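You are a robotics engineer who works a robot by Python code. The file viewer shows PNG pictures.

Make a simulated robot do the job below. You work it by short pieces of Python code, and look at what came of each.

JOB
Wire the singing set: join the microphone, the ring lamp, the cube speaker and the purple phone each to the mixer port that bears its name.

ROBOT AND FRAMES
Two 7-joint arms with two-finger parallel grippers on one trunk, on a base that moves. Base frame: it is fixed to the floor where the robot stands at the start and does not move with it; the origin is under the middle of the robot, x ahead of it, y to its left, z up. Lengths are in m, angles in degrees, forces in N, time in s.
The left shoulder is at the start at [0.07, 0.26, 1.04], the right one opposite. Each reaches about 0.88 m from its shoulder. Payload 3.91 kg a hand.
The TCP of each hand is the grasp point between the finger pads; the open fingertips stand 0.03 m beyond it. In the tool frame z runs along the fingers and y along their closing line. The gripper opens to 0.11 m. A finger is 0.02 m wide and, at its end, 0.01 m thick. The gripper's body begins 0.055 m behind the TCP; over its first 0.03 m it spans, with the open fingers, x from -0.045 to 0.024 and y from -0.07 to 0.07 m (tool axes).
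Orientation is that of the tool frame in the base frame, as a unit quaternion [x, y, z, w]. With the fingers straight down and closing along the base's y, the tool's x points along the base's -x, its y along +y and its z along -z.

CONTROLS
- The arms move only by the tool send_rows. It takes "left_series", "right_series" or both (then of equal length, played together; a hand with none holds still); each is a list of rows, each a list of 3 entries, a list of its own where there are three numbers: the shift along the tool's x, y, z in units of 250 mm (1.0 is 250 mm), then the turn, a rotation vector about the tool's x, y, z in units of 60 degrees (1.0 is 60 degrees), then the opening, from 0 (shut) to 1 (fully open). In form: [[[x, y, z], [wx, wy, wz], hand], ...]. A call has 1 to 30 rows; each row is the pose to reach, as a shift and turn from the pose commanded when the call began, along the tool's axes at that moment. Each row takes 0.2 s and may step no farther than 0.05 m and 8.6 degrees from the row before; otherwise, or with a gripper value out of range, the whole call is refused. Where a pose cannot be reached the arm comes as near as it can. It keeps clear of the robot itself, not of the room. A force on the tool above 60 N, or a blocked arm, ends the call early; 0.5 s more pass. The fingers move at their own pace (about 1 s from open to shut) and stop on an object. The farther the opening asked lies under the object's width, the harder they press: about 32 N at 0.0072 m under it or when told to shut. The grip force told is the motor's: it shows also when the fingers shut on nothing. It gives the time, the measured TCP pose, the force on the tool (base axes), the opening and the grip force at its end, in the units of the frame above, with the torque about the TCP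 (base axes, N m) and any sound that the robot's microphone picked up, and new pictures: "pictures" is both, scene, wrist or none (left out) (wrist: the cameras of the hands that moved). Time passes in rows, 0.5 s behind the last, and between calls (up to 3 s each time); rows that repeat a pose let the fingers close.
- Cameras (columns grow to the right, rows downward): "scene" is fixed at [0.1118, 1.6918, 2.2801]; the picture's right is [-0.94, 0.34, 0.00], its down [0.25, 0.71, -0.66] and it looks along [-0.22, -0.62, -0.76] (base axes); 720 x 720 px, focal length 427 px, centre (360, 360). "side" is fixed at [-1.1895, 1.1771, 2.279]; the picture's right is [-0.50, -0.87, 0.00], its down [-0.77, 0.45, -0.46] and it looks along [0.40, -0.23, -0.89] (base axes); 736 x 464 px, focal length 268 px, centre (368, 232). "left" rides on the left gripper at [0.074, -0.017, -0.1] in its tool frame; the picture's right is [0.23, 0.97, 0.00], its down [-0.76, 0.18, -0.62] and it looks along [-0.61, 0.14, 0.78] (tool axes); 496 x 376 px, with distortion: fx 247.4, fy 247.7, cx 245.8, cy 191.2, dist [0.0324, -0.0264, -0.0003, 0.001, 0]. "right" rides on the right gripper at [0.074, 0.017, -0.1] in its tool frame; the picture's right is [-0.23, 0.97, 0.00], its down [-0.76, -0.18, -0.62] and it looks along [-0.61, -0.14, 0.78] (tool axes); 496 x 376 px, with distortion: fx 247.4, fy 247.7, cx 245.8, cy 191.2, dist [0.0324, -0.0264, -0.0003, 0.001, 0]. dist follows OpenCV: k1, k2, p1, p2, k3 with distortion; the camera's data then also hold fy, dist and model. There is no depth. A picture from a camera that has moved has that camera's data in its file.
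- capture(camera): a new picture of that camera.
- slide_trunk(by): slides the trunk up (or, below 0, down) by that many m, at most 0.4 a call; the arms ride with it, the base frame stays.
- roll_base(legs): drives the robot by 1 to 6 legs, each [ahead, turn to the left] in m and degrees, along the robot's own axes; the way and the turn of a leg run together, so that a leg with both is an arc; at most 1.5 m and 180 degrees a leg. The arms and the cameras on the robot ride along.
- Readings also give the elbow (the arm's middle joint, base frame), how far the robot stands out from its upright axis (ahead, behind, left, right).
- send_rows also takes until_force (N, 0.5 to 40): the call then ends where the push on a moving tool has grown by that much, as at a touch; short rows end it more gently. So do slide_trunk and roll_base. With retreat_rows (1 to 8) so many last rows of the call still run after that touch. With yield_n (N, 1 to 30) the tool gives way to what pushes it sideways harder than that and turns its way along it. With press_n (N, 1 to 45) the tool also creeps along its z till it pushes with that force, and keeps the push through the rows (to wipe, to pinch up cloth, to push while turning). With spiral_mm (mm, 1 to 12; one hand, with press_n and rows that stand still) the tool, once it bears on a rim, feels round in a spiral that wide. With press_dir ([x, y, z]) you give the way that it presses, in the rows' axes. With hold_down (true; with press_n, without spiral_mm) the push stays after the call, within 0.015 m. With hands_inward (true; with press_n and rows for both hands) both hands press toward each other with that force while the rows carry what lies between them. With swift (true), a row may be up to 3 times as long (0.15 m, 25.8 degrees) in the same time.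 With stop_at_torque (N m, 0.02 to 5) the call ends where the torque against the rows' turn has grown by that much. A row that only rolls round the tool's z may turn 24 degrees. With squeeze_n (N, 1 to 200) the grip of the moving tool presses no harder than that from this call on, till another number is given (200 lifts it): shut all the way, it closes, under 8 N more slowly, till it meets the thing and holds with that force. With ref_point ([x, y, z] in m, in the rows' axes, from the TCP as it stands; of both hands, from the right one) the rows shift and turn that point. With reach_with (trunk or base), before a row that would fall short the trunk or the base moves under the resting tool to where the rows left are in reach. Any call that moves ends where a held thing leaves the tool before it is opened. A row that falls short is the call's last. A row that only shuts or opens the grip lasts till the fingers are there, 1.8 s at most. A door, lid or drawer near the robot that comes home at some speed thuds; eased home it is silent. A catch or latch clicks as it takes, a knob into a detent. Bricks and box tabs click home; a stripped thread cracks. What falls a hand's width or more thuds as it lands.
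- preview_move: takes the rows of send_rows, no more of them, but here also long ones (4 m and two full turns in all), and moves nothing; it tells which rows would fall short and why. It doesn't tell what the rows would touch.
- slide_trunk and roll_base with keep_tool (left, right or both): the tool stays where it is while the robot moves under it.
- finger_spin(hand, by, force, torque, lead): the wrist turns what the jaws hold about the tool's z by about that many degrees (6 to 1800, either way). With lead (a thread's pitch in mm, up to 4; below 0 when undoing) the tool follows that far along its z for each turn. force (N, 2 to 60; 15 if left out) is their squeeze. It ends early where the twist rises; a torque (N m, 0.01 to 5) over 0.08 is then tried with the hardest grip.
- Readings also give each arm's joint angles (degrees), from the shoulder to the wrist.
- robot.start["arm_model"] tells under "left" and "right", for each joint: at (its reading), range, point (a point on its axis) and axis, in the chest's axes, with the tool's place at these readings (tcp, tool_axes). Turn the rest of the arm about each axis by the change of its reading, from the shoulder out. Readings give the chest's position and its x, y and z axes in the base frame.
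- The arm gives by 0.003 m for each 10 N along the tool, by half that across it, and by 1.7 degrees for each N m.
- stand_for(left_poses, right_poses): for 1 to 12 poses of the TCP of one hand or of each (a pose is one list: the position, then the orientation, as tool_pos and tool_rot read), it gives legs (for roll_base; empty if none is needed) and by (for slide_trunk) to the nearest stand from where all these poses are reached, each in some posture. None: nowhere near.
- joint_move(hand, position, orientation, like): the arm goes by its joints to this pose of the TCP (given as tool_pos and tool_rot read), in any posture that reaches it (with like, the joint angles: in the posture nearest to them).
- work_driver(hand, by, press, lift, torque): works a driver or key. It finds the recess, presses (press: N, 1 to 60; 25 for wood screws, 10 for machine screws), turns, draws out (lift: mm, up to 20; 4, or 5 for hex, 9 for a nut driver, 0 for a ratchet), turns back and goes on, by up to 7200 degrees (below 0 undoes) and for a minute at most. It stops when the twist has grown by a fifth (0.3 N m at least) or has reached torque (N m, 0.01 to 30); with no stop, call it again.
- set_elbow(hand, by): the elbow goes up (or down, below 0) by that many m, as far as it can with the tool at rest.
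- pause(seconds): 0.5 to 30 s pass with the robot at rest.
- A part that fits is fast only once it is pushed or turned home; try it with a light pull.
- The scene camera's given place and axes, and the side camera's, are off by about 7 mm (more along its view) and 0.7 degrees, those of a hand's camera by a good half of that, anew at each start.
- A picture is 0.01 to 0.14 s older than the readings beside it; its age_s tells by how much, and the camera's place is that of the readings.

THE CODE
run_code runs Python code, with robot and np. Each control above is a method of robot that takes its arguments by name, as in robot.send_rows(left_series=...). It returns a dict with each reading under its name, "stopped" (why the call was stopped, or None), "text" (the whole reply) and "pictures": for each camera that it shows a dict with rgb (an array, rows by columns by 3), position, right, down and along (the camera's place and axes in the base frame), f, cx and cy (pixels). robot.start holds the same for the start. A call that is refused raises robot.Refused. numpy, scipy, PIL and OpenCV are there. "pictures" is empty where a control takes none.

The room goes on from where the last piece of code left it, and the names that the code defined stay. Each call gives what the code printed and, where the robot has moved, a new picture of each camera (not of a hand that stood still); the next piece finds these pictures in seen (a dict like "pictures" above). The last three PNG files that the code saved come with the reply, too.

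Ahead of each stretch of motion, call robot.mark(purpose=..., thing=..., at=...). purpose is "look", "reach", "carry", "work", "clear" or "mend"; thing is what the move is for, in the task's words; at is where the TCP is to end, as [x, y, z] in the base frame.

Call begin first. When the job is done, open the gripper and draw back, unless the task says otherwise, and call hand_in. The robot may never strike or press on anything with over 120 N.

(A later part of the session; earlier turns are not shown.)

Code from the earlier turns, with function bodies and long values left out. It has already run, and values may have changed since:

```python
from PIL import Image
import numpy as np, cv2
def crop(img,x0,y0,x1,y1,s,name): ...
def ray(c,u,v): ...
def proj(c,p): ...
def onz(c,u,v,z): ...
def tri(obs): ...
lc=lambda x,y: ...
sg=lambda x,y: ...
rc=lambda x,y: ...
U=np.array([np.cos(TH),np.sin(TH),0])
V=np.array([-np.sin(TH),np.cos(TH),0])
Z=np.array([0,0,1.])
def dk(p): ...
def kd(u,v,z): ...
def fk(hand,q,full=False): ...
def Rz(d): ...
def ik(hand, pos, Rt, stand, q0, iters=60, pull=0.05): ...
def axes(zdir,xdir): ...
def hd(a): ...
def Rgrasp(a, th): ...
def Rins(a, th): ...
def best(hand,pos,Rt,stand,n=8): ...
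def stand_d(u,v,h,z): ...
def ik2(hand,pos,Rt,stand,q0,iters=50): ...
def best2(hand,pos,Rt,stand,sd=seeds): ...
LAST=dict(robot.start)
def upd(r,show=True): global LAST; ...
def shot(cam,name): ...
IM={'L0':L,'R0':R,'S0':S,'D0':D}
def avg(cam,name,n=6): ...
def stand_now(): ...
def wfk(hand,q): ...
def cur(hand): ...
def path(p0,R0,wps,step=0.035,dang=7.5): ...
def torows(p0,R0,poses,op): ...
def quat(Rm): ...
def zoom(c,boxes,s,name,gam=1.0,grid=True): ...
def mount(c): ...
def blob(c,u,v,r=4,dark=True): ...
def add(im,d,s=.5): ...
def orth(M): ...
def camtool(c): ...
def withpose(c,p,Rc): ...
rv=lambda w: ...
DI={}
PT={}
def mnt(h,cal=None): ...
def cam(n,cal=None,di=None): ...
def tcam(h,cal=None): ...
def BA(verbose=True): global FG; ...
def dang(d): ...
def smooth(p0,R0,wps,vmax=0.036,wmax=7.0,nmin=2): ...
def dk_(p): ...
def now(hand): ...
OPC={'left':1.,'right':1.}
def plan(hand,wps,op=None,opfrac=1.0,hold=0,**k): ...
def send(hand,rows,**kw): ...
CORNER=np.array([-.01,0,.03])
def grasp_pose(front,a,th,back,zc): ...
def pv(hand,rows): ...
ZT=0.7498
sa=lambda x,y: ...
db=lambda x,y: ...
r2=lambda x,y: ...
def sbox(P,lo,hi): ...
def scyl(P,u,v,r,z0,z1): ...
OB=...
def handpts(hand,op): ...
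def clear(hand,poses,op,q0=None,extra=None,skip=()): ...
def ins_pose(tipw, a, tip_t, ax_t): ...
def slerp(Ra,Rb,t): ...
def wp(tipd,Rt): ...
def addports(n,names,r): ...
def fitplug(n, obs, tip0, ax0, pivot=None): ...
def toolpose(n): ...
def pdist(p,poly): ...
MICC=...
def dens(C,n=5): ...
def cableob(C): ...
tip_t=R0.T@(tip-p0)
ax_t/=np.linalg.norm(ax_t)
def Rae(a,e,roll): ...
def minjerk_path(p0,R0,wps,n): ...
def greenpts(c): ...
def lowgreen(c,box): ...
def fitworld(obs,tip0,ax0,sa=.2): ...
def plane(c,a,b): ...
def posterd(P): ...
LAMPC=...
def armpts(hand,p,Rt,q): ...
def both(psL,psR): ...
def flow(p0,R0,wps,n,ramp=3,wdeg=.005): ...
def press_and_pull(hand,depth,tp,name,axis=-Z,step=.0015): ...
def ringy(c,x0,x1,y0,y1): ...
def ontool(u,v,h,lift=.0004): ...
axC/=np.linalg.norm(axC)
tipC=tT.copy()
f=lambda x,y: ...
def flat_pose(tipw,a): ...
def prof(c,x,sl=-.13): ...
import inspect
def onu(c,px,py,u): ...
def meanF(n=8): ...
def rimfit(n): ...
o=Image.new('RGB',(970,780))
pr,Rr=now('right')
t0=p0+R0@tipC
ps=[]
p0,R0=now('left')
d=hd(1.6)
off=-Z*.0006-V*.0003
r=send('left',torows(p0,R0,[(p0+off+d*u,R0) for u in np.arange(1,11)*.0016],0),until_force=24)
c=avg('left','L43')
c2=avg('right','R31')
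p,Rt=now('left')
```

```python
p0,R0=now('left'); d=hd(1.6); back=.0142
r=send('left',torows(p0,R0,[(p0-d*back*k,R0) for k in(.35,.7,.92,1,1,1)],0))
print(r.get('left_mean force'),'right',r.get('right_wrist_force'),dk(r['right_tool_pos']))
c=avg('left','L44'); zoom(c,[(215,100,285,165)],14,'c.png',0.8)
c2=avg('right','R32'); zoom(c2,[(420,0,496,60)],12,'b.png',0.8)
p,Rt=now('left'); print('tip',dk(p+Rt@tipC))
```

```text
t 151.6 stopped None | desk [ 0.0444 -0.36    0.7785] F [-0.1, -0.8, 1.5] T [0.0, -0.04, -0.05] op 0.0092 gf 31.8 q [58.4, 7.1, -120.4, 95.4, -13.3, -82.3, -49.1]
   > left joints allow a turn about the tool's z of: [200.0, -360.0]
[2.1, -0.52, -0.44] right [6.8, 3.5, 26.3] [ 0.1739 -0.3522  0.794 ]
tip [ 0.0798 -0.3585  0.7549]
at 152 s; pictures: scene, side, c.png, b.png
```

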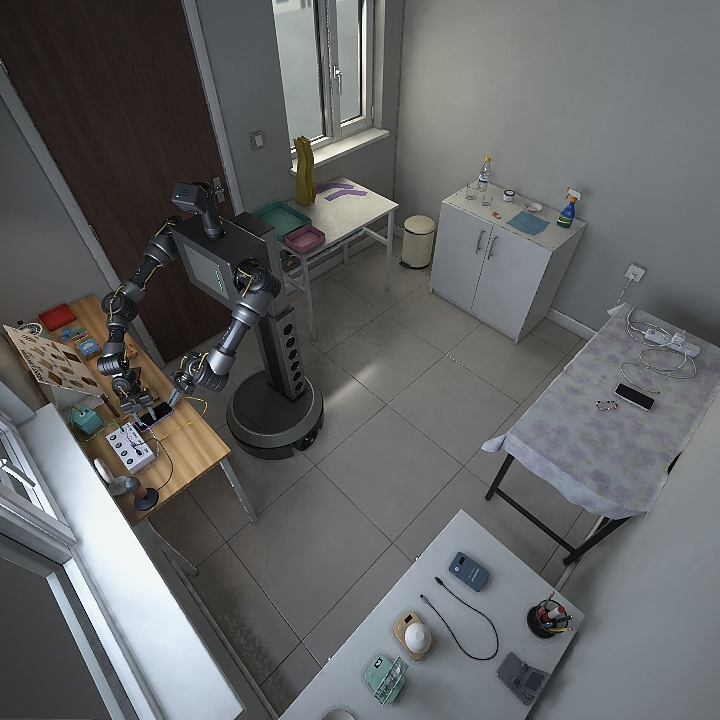

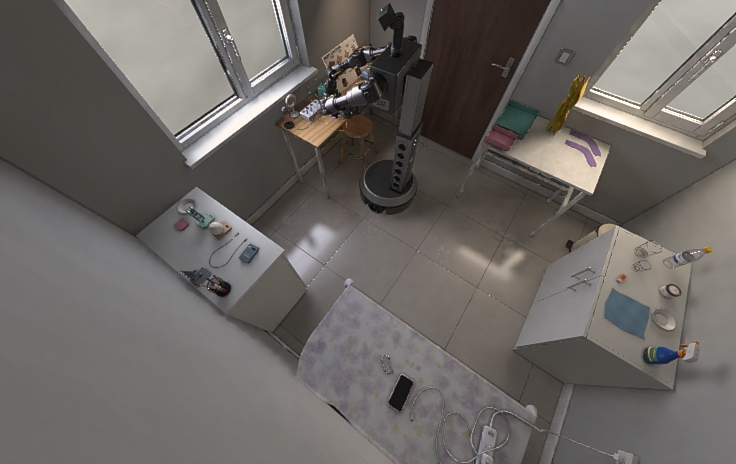

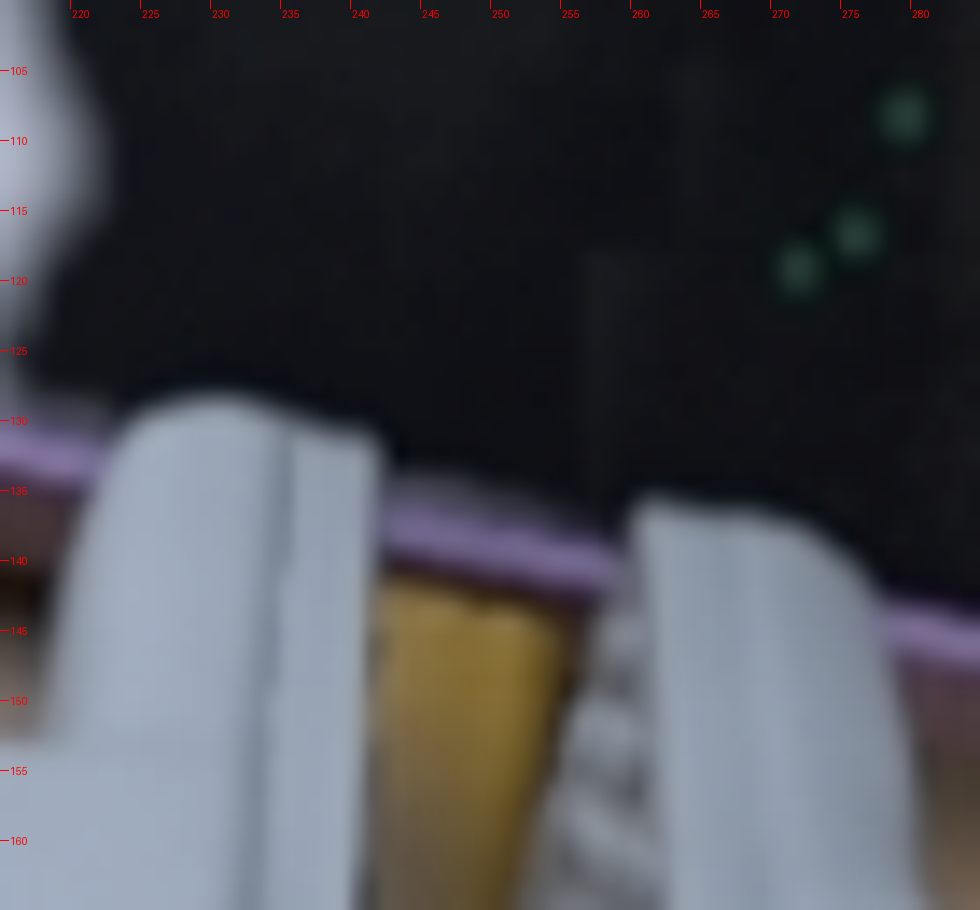

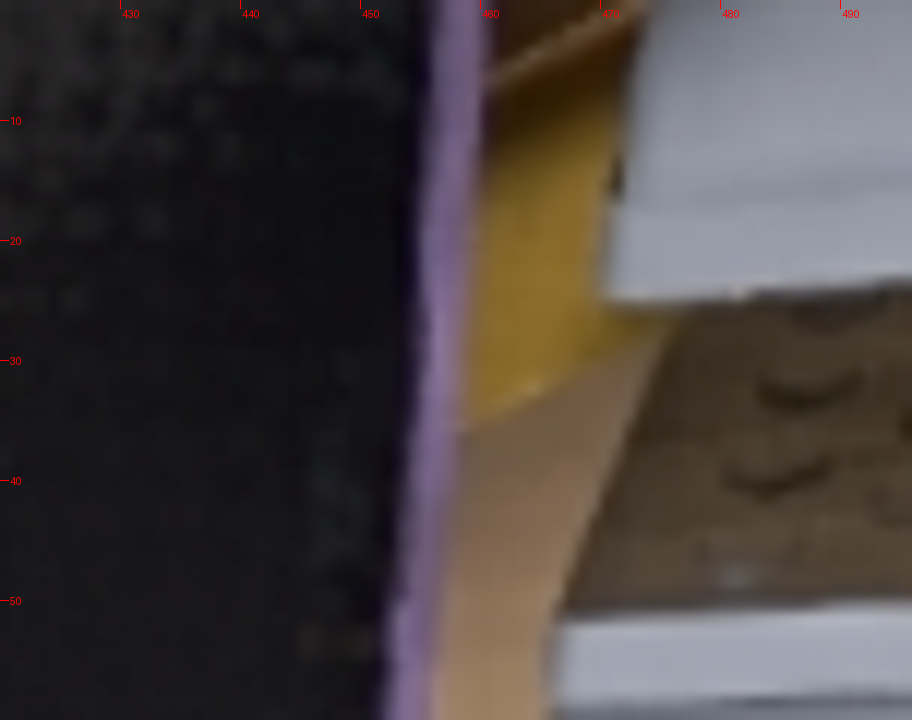

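```python
zoom(IM['R32'],[(270,200,330,240)],14,'a.png',0.9)
c=avg('scene','S16'); DI['S16']=DI['S0']; zoom(c,[(60,360,240,520)],5.5,'b.png',0.8)
print([ (k,type(v)) for k,v in OB.items()])
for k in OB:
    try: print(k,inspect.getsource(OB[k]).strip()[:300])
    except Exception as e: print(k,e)
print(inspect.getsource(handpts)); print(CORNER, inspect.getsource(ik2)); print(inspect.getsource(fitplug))
print([k for k in PT])
```

```text
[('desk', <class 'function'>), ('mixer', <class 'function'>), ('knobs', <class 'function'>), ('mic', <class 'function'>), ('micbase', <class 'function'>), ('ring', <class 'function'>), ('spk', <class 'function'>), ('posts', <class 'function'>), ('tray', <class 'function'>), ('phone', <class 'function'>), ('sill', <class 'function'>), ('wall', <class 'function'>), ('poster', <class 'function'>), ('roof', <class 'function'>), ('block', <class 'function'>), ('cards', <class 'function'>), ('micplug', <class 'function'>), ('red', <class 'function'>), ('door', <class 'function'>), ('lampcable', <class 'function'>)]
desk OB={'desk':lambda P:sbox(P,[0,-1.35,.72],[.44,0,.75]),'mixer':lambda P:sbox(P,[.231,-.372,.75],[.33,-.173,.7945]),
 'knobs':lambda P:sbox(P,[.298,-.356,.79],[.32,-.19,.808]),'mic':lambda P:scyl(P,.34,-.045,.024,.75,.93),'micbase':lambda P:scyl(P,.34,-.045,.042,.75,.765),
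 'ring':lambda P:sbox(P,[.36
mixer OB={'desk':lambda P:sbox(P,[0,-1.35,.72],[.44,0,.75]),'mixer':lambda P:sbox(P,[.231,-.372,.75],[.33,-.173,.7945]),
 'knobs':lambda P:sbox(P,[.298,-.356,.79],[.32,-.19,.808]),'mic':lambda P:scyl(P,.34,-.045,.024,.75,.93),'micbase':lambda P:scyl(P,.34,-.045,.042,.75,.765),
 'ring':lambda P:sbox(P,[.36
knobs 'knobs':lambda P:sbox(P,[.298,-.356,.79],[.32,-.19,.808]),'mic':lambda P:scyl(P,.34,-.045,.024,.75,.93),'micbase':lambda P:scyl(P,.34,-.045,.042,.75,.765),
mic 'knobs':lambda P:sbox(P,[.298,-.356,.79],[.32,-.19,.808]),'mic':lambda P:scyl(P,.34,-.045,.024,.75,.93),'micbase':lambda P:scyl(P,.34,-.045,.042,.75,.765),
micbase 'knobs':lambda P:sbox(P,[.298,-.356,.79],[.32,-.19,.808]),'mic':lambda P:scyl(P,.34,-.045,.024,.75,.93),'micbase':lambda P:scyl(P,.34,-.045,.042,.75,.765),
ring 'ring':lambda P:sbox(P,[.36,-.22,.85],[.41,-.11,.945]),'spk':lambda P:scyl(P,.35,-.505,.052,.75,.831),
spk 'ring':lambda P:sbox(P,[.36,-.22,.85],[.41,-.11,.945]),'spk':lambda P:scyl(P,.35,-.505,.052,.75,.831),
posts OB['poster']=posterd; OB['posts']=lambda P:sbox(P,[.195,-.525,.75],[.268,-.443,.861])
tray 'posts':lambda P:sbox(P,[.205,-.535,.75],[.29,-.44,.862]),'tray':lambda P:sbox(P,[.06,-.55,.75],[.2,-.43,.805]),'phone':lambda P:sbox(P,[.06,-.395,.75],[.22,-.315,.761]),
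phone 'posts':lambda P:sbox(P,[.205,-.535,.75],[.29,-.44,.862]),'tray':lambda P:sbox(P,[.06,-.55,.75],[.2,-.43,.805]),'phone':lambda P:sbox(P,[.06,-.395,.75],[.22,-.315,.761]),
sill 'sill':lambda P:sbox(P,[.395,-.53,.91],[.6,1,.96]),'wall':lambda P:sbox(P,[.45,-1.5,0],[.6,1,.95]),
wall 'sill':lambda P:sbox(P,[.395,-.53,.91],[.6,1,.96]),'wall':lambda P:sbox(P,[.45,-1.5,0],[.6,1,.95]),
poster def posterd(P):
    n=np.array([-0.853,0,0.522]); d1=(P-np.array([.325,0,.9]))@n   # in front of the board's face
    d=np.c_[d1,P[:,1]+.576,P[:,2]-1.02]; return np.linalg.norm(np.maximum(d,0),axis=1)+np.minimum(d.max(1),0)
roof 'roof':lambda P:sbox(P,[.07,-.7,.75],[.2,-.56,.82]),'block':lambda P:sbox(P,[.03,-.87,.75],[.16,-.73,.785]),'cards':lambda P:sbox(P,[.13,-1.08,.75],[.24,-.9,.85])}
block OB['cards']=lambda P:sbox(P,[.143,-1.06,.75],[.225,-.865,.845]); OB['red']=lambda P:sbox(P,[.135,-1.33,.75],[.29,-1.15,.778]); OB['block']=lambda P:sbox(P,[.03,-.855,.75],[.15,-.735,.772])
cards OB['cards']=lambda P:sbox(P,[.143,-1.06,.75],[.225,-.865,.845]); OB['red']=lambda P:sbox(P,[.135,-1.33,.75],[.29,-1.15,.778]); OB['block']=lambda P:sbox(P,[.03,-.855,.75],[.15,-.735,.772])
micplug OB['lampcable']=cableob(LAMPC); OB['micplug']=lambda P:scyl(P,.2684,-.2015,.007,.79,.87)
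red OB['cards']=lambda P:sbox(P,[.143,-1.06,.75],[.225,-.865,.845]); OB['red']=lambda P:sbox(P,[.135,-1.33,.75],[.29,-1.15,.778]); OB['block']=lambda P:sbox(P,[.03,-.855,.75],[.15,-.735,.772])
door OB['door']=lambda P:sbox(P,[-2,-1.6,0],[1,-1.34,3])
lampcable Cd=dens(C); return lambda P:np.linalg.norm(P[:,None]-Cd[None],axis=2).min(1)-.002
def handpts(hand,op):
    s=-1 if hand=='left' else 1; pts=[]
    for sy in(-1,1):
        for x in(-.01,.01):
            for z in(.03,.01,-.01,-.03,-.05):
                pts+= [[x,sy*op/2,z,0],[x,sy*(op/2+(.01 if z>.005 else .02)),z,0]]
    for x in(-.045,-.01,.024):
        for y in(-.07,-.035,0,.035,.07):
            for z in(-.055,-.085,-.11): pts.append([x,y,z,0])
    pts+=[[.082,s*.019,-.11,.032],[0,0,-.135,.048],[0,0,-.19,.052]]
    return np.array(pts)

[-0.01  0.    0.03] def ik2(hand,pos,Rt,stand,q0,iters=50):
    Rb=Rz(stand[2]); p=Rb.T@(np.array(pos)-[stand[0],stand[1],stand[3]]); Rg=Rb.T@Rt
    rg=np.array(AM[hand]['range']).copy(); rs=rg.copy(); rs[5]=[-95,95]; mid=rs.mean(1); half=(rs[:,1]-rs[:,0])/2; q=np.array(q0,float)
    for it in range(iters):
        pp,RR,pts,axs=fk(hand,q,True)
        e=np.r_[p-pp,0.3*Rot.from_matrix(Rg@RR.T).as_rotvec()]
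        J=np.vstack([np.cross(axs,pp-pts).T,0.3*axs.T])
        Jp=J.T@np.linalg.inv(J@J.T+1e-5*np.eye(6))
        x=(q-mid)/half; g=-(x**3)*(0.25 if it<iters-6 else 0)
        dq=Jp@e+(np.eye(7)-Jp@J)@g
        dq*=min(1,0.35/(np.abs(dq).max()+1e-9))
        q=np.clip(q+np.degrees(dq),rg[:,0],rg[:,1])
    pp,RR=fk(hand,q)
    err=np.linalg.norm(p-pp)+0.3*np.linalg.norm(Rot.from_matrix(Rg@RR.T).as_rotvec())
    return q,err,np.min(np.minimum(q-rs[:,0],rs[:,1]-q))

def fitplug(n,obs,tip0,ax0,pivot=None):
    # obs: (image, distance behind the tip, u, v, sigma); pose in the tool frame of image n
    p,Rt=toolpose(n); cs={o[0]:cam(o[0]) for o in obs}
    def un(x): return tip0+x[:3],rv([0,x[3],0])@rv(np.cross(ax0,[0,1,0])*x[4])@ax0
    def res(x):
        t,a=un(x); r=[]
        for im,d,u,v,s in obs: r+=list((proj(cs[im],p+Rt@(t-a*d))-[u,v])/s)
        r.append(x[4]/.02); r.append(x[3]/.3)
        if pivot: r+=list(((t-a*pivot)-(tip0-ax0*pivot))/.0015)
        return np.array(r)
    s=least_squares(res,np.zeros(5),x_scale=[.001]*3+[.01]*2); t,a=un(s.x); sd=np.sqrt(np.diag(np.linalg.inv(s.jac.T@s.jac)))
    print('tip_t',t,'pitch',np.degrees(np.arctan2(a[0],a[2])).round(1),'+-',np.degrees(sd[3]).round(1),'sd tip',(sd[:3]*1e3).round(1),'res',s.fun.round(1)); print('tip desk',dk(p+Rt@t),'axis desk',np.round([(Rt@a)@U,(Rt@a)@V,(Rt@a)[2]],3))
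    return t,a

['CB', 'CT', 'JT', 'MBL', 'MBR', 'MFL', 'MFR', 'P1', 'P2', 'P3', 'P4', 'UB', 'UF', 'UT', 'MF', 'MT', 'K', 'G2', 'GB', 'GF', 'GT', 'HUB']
at 152 s; pictures: a.png, b.png
```

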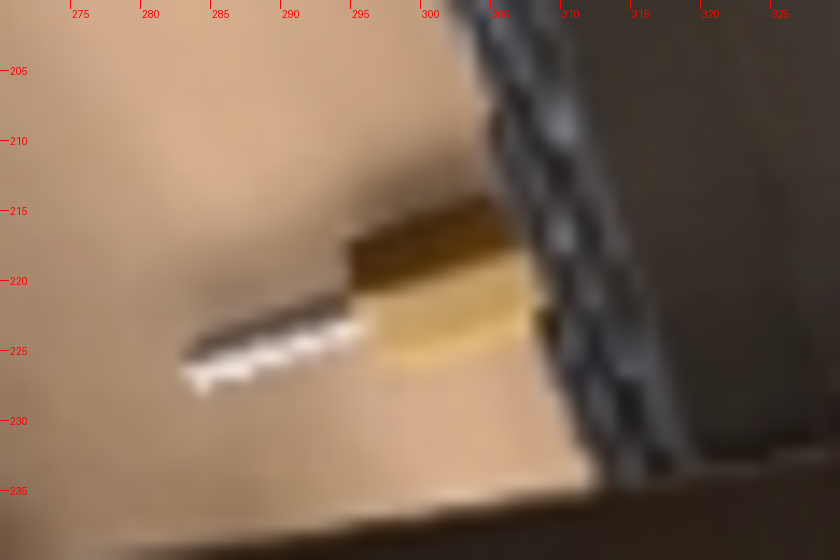

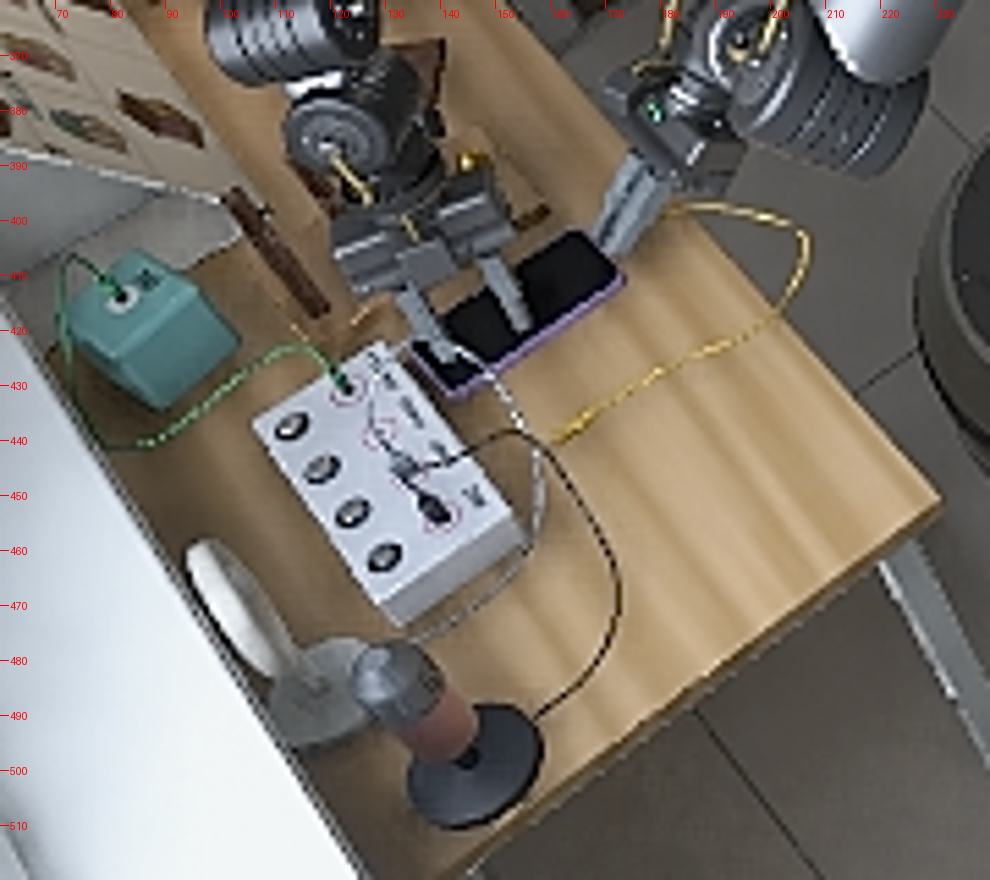

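```python
cR=cam('R32'); zt=ZT+.0042
tip=onz(cR,283.2,226.2,zt); fr=onz(cR,295.6,222.3,zt); bk=onz(cR,307,218.8,zt)
print(dk(tip),dk(fr),dk(bk),dang(tip-bk),np.linalg.norm(tip-fr))
print(np.round(LAMPC,3)); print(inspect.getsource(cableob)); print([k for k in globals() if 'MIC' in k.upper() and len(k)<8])
print('tip_t',tip_t,'ax_t',ax_t)
ql=LAST['left_joint angles']
front=fr.copy(); aJ=-6
pg,Rg=grasp_pose(front,aJ,36,.0165,ZT+.001)
print('grasp',dk(pg)); clear('left',[(pg,Rg)],.022,ql,skip=('desk',))
tJ=Rg.T@(front+hd(aJ)*.0134-pg); aXJ=Rg.T@hd(aJ); print(tJ,aXJ)
P3=kd(0.2685,-0.2971,0.794)
for a in (-40,-30,-20,-10,0,10,20,30,40):
    print(a,end=' ')
    ps=[ins_pose(P3+Z*h,a,tJ,aXJ) for h in(.005,-.0134)]
    q,e,m=ik2('left',*ps[0],stand_now(),[60,10,-100,90,-10,-70,130],60); 
    clear('left',ps,.005,q,skip=('mixer',))
```

```text
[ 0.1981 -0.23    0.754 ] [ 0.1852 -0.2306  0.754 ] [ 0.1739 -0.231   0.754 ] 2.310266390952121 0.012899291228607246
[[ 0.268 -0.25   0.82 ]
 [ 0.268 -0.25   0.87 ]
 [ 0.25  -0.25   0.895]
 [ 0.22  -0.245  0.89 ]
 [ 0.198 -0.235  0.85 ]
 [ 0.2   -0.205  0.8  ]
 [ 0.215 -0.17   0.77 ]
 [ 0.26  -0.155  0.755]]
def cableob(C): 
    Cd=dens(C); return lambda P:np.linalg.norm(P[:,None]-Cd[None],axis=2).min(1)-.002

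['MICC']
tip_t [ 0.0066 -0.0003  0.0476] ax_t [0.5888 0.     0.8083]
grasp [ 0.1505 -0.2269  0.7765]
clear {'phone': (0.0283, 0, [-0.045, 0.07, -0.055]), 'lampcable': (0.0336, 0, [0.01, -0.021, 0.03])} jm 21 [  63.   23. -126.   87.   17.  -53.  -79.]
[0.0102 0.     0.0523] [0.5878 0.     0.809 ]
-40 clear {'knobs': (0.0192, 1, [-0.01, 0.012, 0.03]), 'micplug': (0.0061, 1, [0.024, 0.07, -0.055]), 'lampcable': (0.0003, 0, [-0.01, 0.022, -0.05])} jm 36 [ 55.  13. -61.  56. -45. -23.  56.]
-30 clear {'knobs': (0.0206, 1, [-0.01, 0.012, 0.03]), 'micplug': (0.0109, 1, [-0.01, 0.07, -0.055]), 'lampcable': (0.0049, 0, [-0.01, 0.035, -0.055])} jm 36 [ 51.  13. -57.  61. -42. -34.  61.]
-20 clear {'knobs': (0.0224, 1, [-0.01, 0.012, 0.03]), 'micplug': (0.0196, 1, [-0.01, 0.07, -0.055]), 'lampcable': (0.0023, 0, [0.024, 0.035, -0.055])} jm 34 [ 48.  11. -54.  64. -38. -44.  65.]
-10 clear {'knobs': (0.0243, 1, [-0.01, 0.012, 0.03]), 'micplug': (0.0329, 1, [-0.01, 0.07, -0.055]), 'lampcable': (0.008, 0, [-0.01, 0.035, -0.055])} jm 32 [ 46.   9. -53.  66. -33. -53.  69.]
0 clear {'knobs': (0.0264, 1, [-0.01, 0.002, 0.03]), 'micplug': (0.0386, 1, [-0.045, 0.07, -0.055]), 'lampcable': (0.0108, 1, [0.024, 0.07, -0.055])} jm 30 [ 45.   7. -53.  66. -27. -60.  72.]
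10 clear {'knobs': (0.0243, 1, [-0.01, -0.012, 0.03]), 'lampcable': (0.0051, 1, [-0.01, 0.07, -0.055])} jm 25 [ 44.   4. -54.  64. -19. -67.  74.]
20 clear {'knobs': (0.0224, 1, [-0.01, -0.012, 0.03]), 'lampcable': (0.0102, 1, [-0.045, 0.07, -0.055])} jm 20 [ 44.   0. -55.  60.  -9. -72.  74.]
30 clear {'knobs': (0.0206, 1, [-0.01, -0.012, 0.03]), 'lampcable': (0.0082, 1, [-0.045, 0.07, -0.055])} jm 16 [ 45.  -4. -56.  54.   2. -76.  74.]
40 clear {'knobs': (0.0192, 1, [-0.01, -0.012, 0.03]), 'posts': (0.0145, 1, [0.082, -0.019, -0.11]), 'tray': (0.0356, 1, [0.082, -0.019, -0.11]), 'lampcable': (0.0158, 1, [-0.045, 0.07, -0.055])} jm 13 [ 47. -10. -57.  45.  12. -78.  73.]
at 152 s; pictures: none, as the robot has not moved
```

```python
print(np.round(MICC,3))
LD=dens(LAMPC); MD=dens(MICC)
GREENC=np.array([[.268,-.345,.83],[.27,-.347,.855],[.285,-.352,.868],[.31,-.36,.855],[.35,-.37,.80]]); GD=dens(GREENC)
def bodysd(p,Rt,D):
    W=np.array([kd(*x) for x in D]); L=(W-p)@Rt
    return min(sbox(L,[-.045,-.07,-.11],[.024,.07,-.055]).min(),sbox(L,[-.01,-.024,-.055],[.01,.024,.03]).min())-.002
for th in (32,36,45,55):
    pg,Rg=grasp_pose(front,2,th,.0165,ZT+.001); tJ=Rg.T@(front+hd(2)*.0134-pg); aXJ=Rg.T@hd(2)
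    for a in (0,10,20,30,40):
        ps=[ins_pose(P3+Z*h,a,tJ,aXJ) for h in(.005,-.0134)]
        q,e,m=ik2('left',*ps[1],stand_now(),[45,5,-53,64,-19,-67,74],60)
        cm=dk_(ps[1][0]+ps[1][1]@np.array([.082,-.019,-.11]))[None]
        print(th,a,'lamp',[round(bodysd(*x,LD),3) for x in ps],'green',round(bodysd(*ps[1],GD),3),'mic',round(bodysd(*ps[1],MD),3),'cam-posts/tray/phone',[round(float(OB[k](cm)[0])-.032,3) for k in('posts','tray','phone')],'jm',round(m),round(e,4))
```

```text
[[ 0.268 -0.2    0.83 ]
 [ 0.27  -0.205  0.852]
 [ 0.261 -0.209  0.868]
 [ 0.244 -0.21   0.88 ]
 [ 0.222 -0.21   0.88 ]
 [ 0.201 -0.207  0.87 ]
 [ 0.192 -0.196  0.856]
 [ 0.192 -0.183  0.836]
 [ 0.199 -0.163  0.815]
 [ 0.205 -0.132  0.796]
 [ 0.213 -0.101  0.78 ]
 [ 0.23  -0.07   0.765]
 [ 0.29  -0.047  0.755]]
32 0 lamp [np.float64(0.004), np.float64(-0.012)] green 0.023 mic 0.015 cam-posts/tray/phone [0.117, 0.105, 0.087] jm 27 0.0
32 10 lamp [np.float64(0.009), np.float64(-0.007)] green 0.021 mic 0.023 cam-posts/tray/phone [0.093, 0.084, 0.087] jm 25 0.0
32 20 lamp [np.float64(0.015), np.float64(-0.001)] green 0.019 mic 0.031 cam-posts/tray/phone [0.068, 0.067, 0.087] jm 22 0.0
32 30 lamp [np.float64(0.021), np.float64(0.005)] green 0.015 mic 0.037 cam-posts/tray/phone [0.042, 0.054, 0.087] jm 18 0.0
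32 40 lamp [np.float64(0.027), np.float64(0.012)] green 0.01 mic 0.045 cam-posts/tray/phone [0.018, 0.047, 0.088] jm 13 0.0
36 0 lamp [np.float64(0.003), np.float64(-0.012)] green 0.023 mic 0.015 cam-posts/tray/phone [0.118, 0.099, 0.077] jm 29 0.0
36 10 lamp [np.float64(0.009), np.float64(-0.006)] green 0.021 mic 0.023 cam-posts/tray/phone [0.093, 0.077, 0.077] jm 26 0.0
36 20 lamp [np.float64(0.015), np.float64(0.0)] green 0.019 mic 0.031 cam-posts/tray/phone [0.068, 0.058, 0.077] jm 22 0.0
36 30 lamp [np.float64(0.022), np.float64(0.007)] green 0.015 mic 0.039 cam-posts/tray/phone [0.041, 0.044, 0.077] jm 18 0.0
36 40 lamp [np.float64(0.027), np.float64(0.016)] green 0.01 mic 0.049 cam-posts/tray/phone [0.014, 0.036, 0.078] jm 13 0.0
45 0 lamp [np.float64(0.003), np.float64(-0.01)] green 0.024 mic 0.015 cam-posts/tray/phone [0.122, 0.089, 0.051] jm 31 0.0
45 10 lamp [np.float64(0.01), np.float64(-0.003)] green 0.022 mic 0.025 cam-posts/tray/phone [0.096, 0.063, 0.051] jm 27 0.0
45 20 lamp [np.float64(0.018), np.float64(0.005)] green 0.019 mic 0.035 cam-posts/tray/phone [0.07, 0.04, 0.051] jm 23 0.0
45 30 lamp [np.float64(0.024), np.float64(0.015)] green 0.015 mic 0.046 cam-posts/tray/phone [0.043, 0.021, 0.051] jm 17 0.0
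45 40 lamp [np.float64(0.027), np.float64(0.027)] green 0.01 mic 0.058 cam-posts/tray/phone [0.015, 0.01, 0.054] jm 12 0.0
55 0 lamp [np.float64(0.006), np.float64(-0.004)] green 0.026 mic 0.016 cam-posts/tray/phone [0.124, 0.082, 0.022] jm 31 0.0
55 10 lamp [np.float64(0.014), np.float64(0.004)] green 0.023 mic 0.027 cam-posts/tray/phone [0.098, 0.054, 0.022] jm 26 0.0
55 20 lamp [np.float64(0.022), np.float64(0.014)] green 0.019 mic 0.04 cam-posts/tray/phone [0.071, 0.028, 0.022] jm 20 0.0
55 30 lamp [np.float64(0.024), np.float64(0.026)] green 0.015 mic 0.054 cam-posts/tray/phone [0.044, 0.004, 0.022] jm 15 0.0
55 40 lamp [np.float64(0.027), np.float64(0.029)] green 0.01 mic 0.068 cam-posts/tray/phone [0.016, -0.016, 0.027] jm 9 0.0
at 152 s; pictures: none, as the robot has not moved
```

```python
OB['miccable']=cableob(MICC); OB['green']=cableob(GREENC)
aJ=2; TH=40
pg,Rg=grasp_pose(front,aJ,TH,.0165,ZT+.001); tJ=Rg.T@(front+hd(aJ)*.0134-pg); aXJ=Rg.T@hd(aJ)
hov=pg+Z*.017-hd(aJ)*.004
pL,RL=now('left'); pR,RR=now('right')
wl=[(pL-RL[:,2]*.012+Z*.008,RL),(kd(.055,-.335,.812),RL),(kd(.105,-.255,.812),Rg),(hov,Rg)]
psL=smooth(pL,RL,wl,vmax=.03)
park=(kd(.19,-.55,.965),Rins(72,33))
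wr=[(pR+Z*.02+U*.003,RR),(kd(.165,-.385,.885),slerp(RR,park[1],.25)),(kd(.175,-.48,.95),slerp(RR,park[1],.7)),park]
psR=smooth(pR,RR,wr,vmax=.036)
print(len(psL),len(psR))
clear('left',psL,.024,LAST['left_joint angles'],skip=()); clear('right',psR,.045,LAST['right_joint angles'])
def gap(pl,pr,ql,qr):
    ql=ik2('left',*pl,stand_now(),ql,30)[0];qr=ik2('right',*pr,stand_now(),qr,30)[0]
    W1,r1=armpts('left',*pl,ql);W2,r2=armpts('right',*pr,qr); return round(float((np.linalg.norm(W1[:,None]-W2[None],axis=2)-r1[:,None]-r2[None]).min()),3)
pI=ins_pose(P3+Z*.005,28,tJ,aXJ)
print('gap at insertion',gap(pI,park,[45,-4,-56,54,2,-76,74],LAST['right_joint angles']))
cp=withpose(IM['R32'],*[None]*2) if False else None
t,Rm=mnt('right',None); cc=park[0]+park[1]@t; print('cam',dk(cc),[dk(P3+(cc-P3)*k) for k in(.13,.25,.4)], 'in tool px',proj(tcam('right'),park[1].T@(P3-park[0])))
print([gap(a,b,LAST['left_joint angles'],LAST['right_joint angles']) for a,b in zip(psL,psR)])
```

```text
8 10
clear {'desk': (0.0166, 0, [-0.01, 0.022, 0.03]), 'phone': (0.0093, 0, [-0.01, 0.022, 0.03]), 'lampcable': (0.0269, 7, [0.01, -0.022, 0.03])} jm 10 [  52.   27. -100.   91.    7.  -61.  -89.]
clear {'desk': (0.0299, 0, [0.01, 0.032, 0.03]), 'mixer': (0.018, 0, [-0.01, -0.032, 0.03]), 'posts': (0.0306, 4, [0.01, -0.032, 0.03]), 'phone': (0.0189, 0, [0.01, 0.032, 0.03]), 'green': (0.0271, 0, [-0.045, -0.07, -0.055])} jm 19 [ 76.  40. -83.  92. -57.  -1.  71.]
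gap at insertion 0.11
cam [ 0.1424 -0.6532  1.0072] [array([ 0.2521, -0.3434,  0.8217]), array([ 0.237 , -0.3861,  0.8473]), array([ 0.2181, -0.4395,  0.8793])] in tool px [266.157  142.0944]
[0.07, 0.059, 0.048, 0.07, 0.111, 0.139, 0.174, 0.207]
at 152 s; pictures: none, as the robot has not moved
```

```python
psR2=smooth(pR,RR,[(pR+Z*.026+U*.004,RR)]+[(w[0]+Z*.008,w[1]) for w in wr[1:]],vmax=.036)
psL2=[(pL,RL),(pL,RL)]+psL
while len(psL2)<len(psR2): psL2.append(psL2[-1])
while len(psR2)<len(psL2): psR2.append(psR2[-1])
rowsL=torows(pL,RL,psL2,.024/.11); rowsR=torows(pR,RR,psR2,OPC['right'])
print(len(rowsL),robot.preview_move(left_series=rowsL,right_series=rowsR)['text'])
robot.mark(purpose="reach",thing="yellow lead's jack (the right hand draws back from the phone)",at=hov.tolist())
r=upd(robot.send_rows(left_series=rowsL,right_series=rowsR)); OPC['left']=.024/.11
print([l for l in r['text'].split('\n') if 'heard' in l or 'stopp' in l])
c=avg('left','L45'); Image.fromarray(c['rgb']).resize((992,752),Image.BICUBIC).save('a.png')
c2=avg('right','R33'); Image.fromarray(c2['rgb']).resize((992,752),Image.BICUBIC).save('b.png')
c3=avg('scene','S17'); DI['S17']=DI['S0']; zoom(c3,[(60,360,240,520)],5.5,'c.png',0.8)
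```

```text
10 every row is in reach
t 154.1 stopped None
  left desk [ 0.1495 -0.2307  0.7933] F [-0.2, -0.5, 0.6] op 0.0246 gf 0.1 q [70.3, 19.1, -126.7, 91.1, -8.7, -61.4, -49.8]
  right desk [ 0.188  -0.5498  0.9599] F [1.1, 0.2, 0.6] op 0.0453 gf 0.0 q [75.9, 40.9, -84.3, 92.4, -55.6, -0.4, 71.1]
[]
at 154 s; pictures: scene, right, left, side, a.png, b.png, c.png
```

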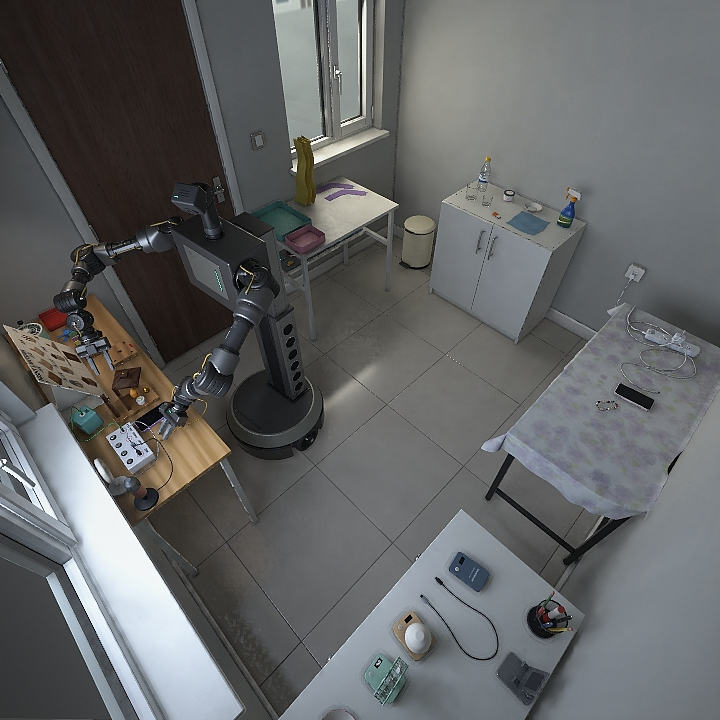

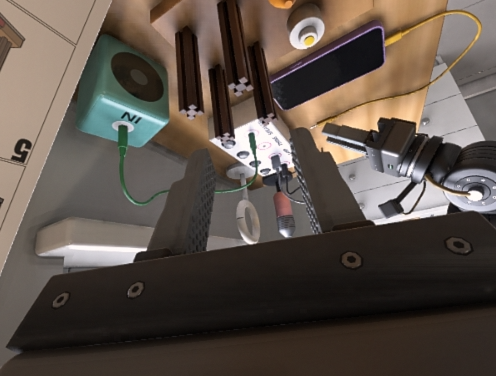

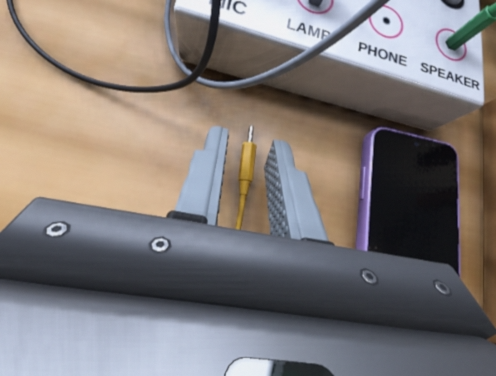

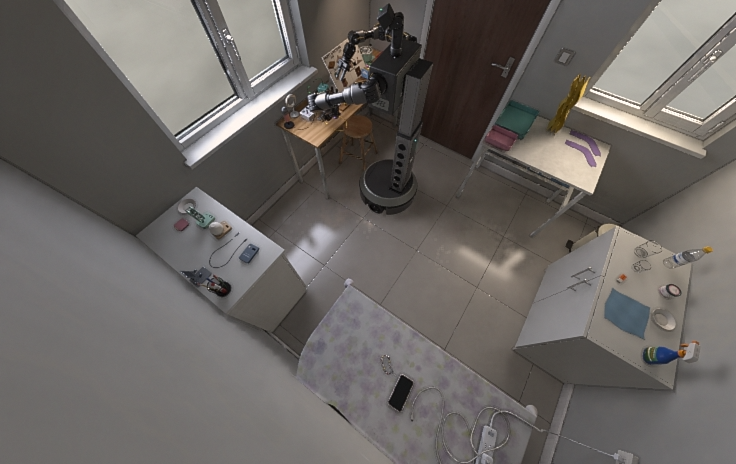

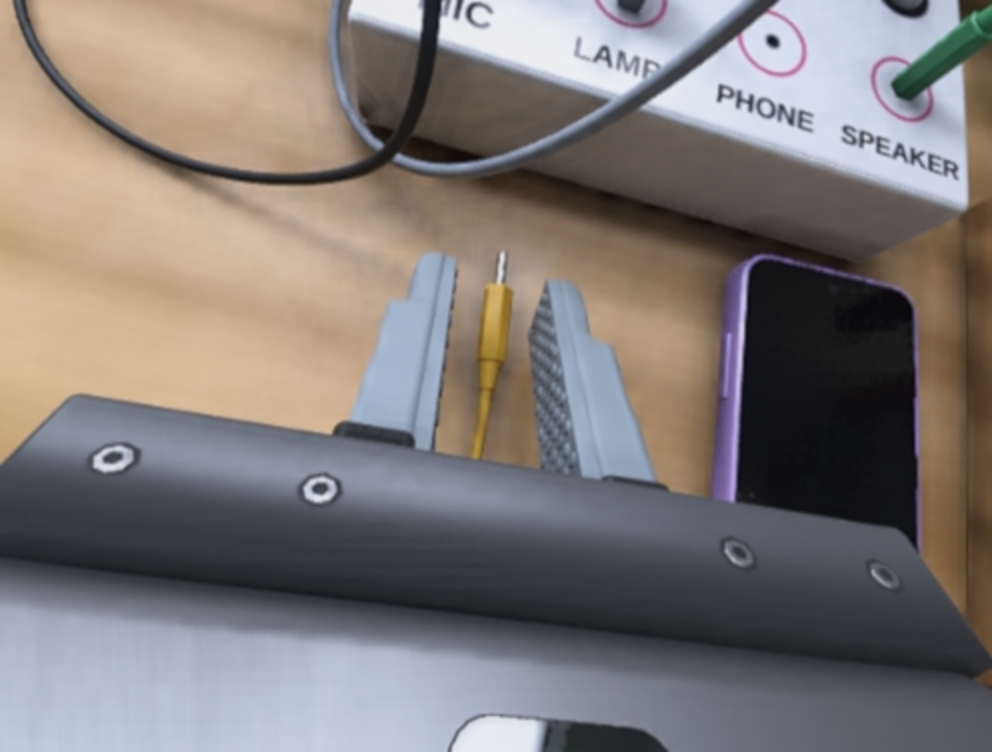

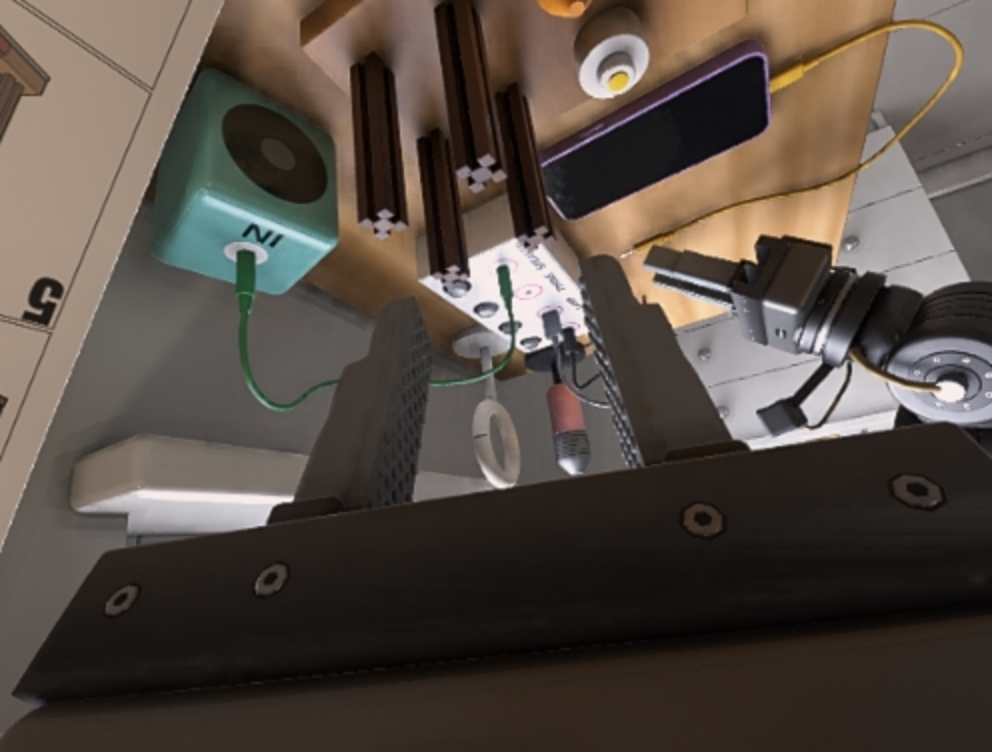

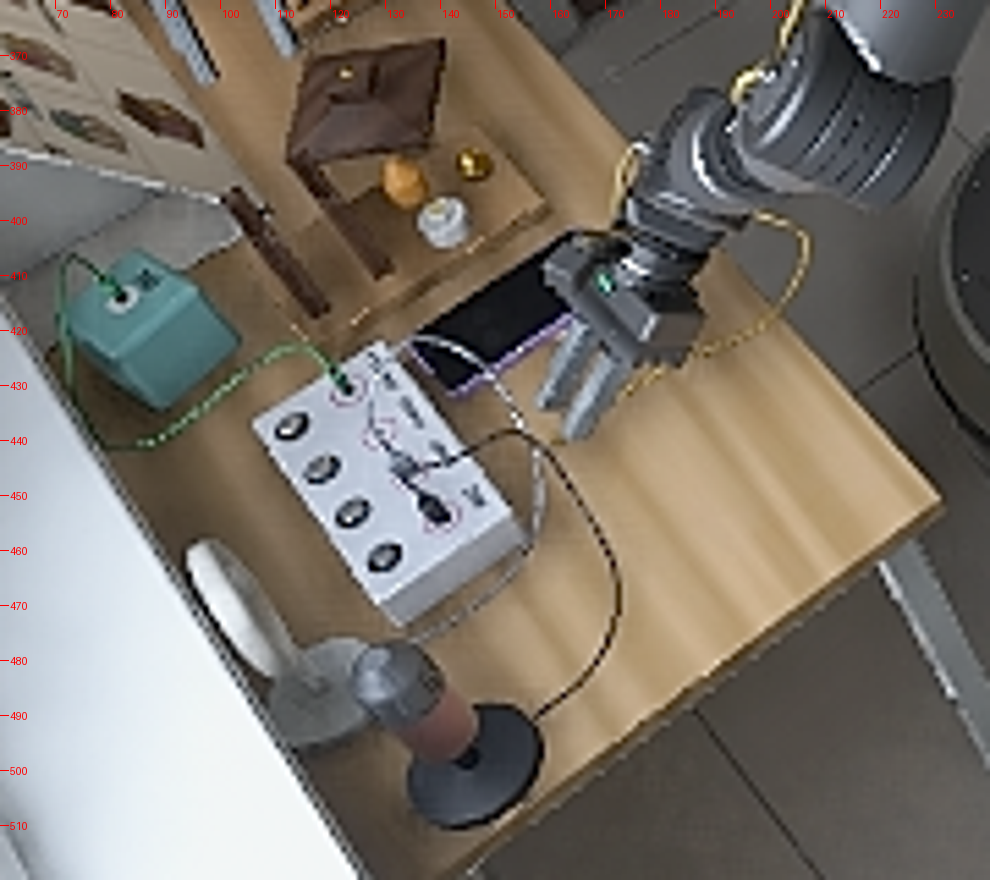

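```python
zoom(IM['L45'],[(230,118,268,205)],11,'a.png',0.9)
zoom(IM['L45'],[(365,0,410,45)],16,'b.png',1.0)
zoom(IM['R33'],[(245,125,290,170),(305,112,345,142)],12,'c.png',1.0)
print(proj(cam('L45'),P3),proj(cam('R33'),P3))
```

```text
[387.1567  20.2145] [264.2687 145.9067]
at 154 s; pictures: a.png, b.png, c.png
```

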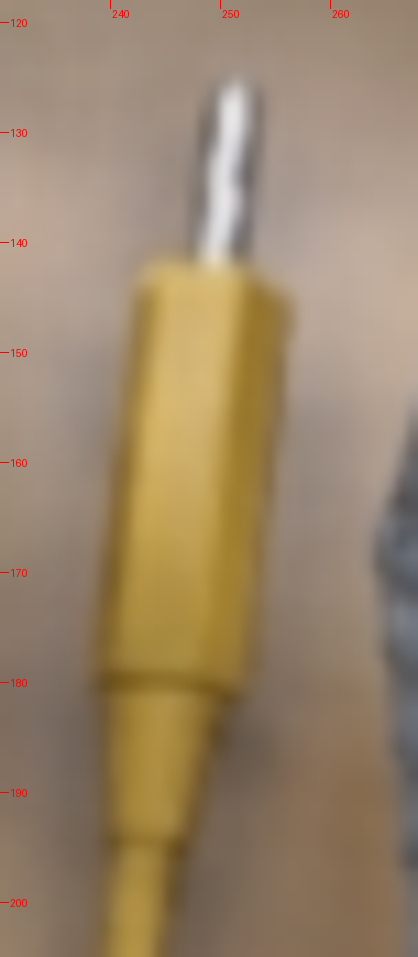

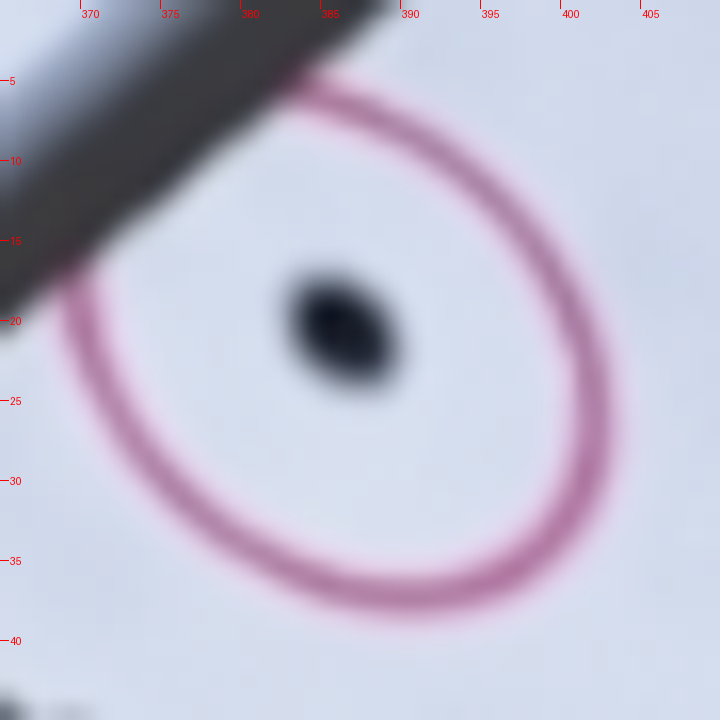

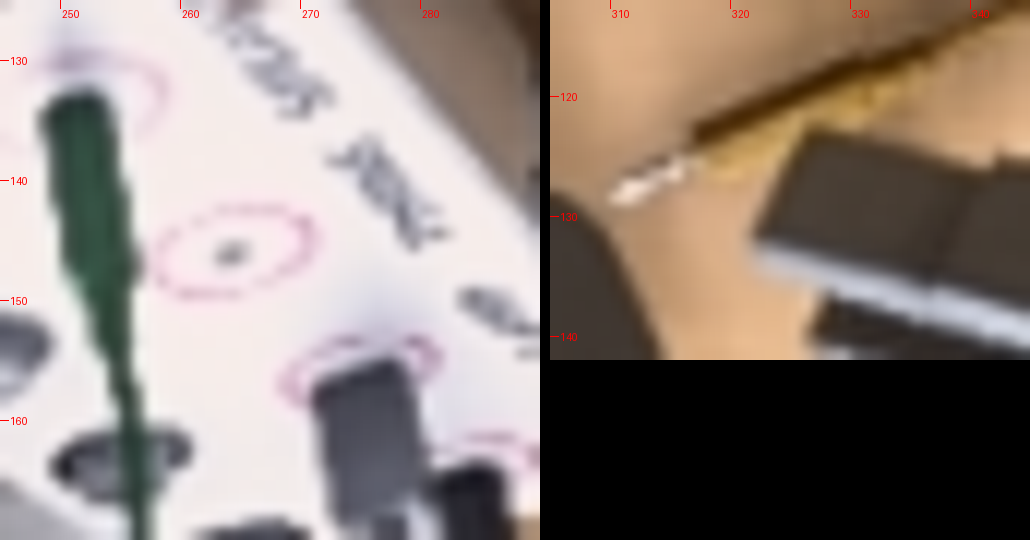

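```python
cL=cam('L45'); cR=cam('R33'); zt=ZT+.0042
tip=onz(cL,251.3,125.6,zt); fr=onz(cL,249.6,144.8,zt); bk=onz(cL,245.3,180.5,zt); bt=onz(cL,243.2,194.7,zt)
print(dk(tip),dk(fr),dk(bk),dk(bt),'heading',dang(tip-bk),dang(fr-bk),dang(tip-bt),'pin',np.linalg.norm(tip-fr),'body',np.linalg.norm(fr-bk))
t3,e=tri([(cL,251.3,125.6),(cR,310.2,128.2)]); print('tri',dk(t3),e)
print('P3',dk(onz(cL,386.4,20.7,.794)),dk(onz(cR,264.3,146.1,.794)))
p0,R0=now('left'); print('now',dk(p0),dk(p0+R0@CORNER),dang(R0[:,2]))
```

```text
[ 0.197  -0.2313  0.754 ] [ 0.1831 -0.2328  0.754 ] [ 0.1581 -0.2347  0.754 ] [ 0.1485 -0.2351  0.754 ] heading 4.948603704132341 4.324269989528455 4.5238393447456895 pin 0.013979427190324516 body 0.02503815046781306
tri [ 0.1968 -0.2311  0.7552] [[0.1, -0.6], [0.2, -0.2]]
P3 [ 0.2679 -0.2966  0.794 ] [ 0.2687 -0.2965  0.794 ]
now [ 0.1489 -0.2304  0.7936] [ 0.1653 -0.2298  0.7665] 1.9974124831407223
at 154 s; pictures: none, as the robot has not moved
```

```python
aJ=4.6; front=kd(.1833,-.2325,zt)
pg,Rg=grasp_pose(front,aJ,TH,.0165,ZT)
robot.mark(purpose="reach",thing="yellow lead's jack",at=pg.tolist())
ps=[(p0+(pg+Z*.004-p0)*k,slerp(R0,Rg,min(1,k*1.3))) for k in(.4,.8,1)]+[(pg+Z*z,Rg) for z in(.002,.001,0,-.001,-.002,-.003)]
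r=send('left',torows(p0,R0,ps,OPC['left']),until_force=2.5)
p,Rt=now('left'); print('corner',dk(p+Rt@CORNER))
if r['stopped'] and (p+Rt@CORNER)[2]<ZT+.002:
    r=send('left',torows(p,Rt,[(p+Z*.0006,Rt)]*4,[.15,.06,0,0]))
c=avg('left','L46'); zoom(c,[(222,105,278,195)],10,'a.png',0.9)
c2=avg('right','R34'); zoom(c2,[(300,100,350,142)],18,'b.png',1.0)
```

```text
t 156.6 stopped stopped in row 9 (left hand): the force on the tool changed by as much as was asked; the commanded pose now lies on the row's line, as far along as the tool got | desk [ 0.15   -0.234   0.7764] F [0.5, -0.5, 0.7] T [0.0, 0.01, 0.0] op 0.0246 gf 0.0 q [67.5, 17.3, -125.4, 87.3, -9.3, -62.3, -48.8]
   > left joints allow a turn about the tool's z of: [160.0, -290.0]
   > stopped in row 9 (left hand): the force on the tool changed by as much as was asked; the commanded pose now lies on the row's line, as far along as the tool got
corner [ 0.1658 -0.2334  0.7496]
t 158.1 stopped None | desk [ 0.1487 -0.2353  0.7791] F [0.0, -0.1, 0.0] T [-0.01, 0.0, 0.0] op 0.0086 gf 31.7 q [67.5, 17.4, -125.2, 87.4, -9.5, -62.3, -48.8]
   > left joints allow a turn about the tool's z of: [160.0, -290.0]
at 158 s; pictures: scene, left, side, a.png, b.png
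```

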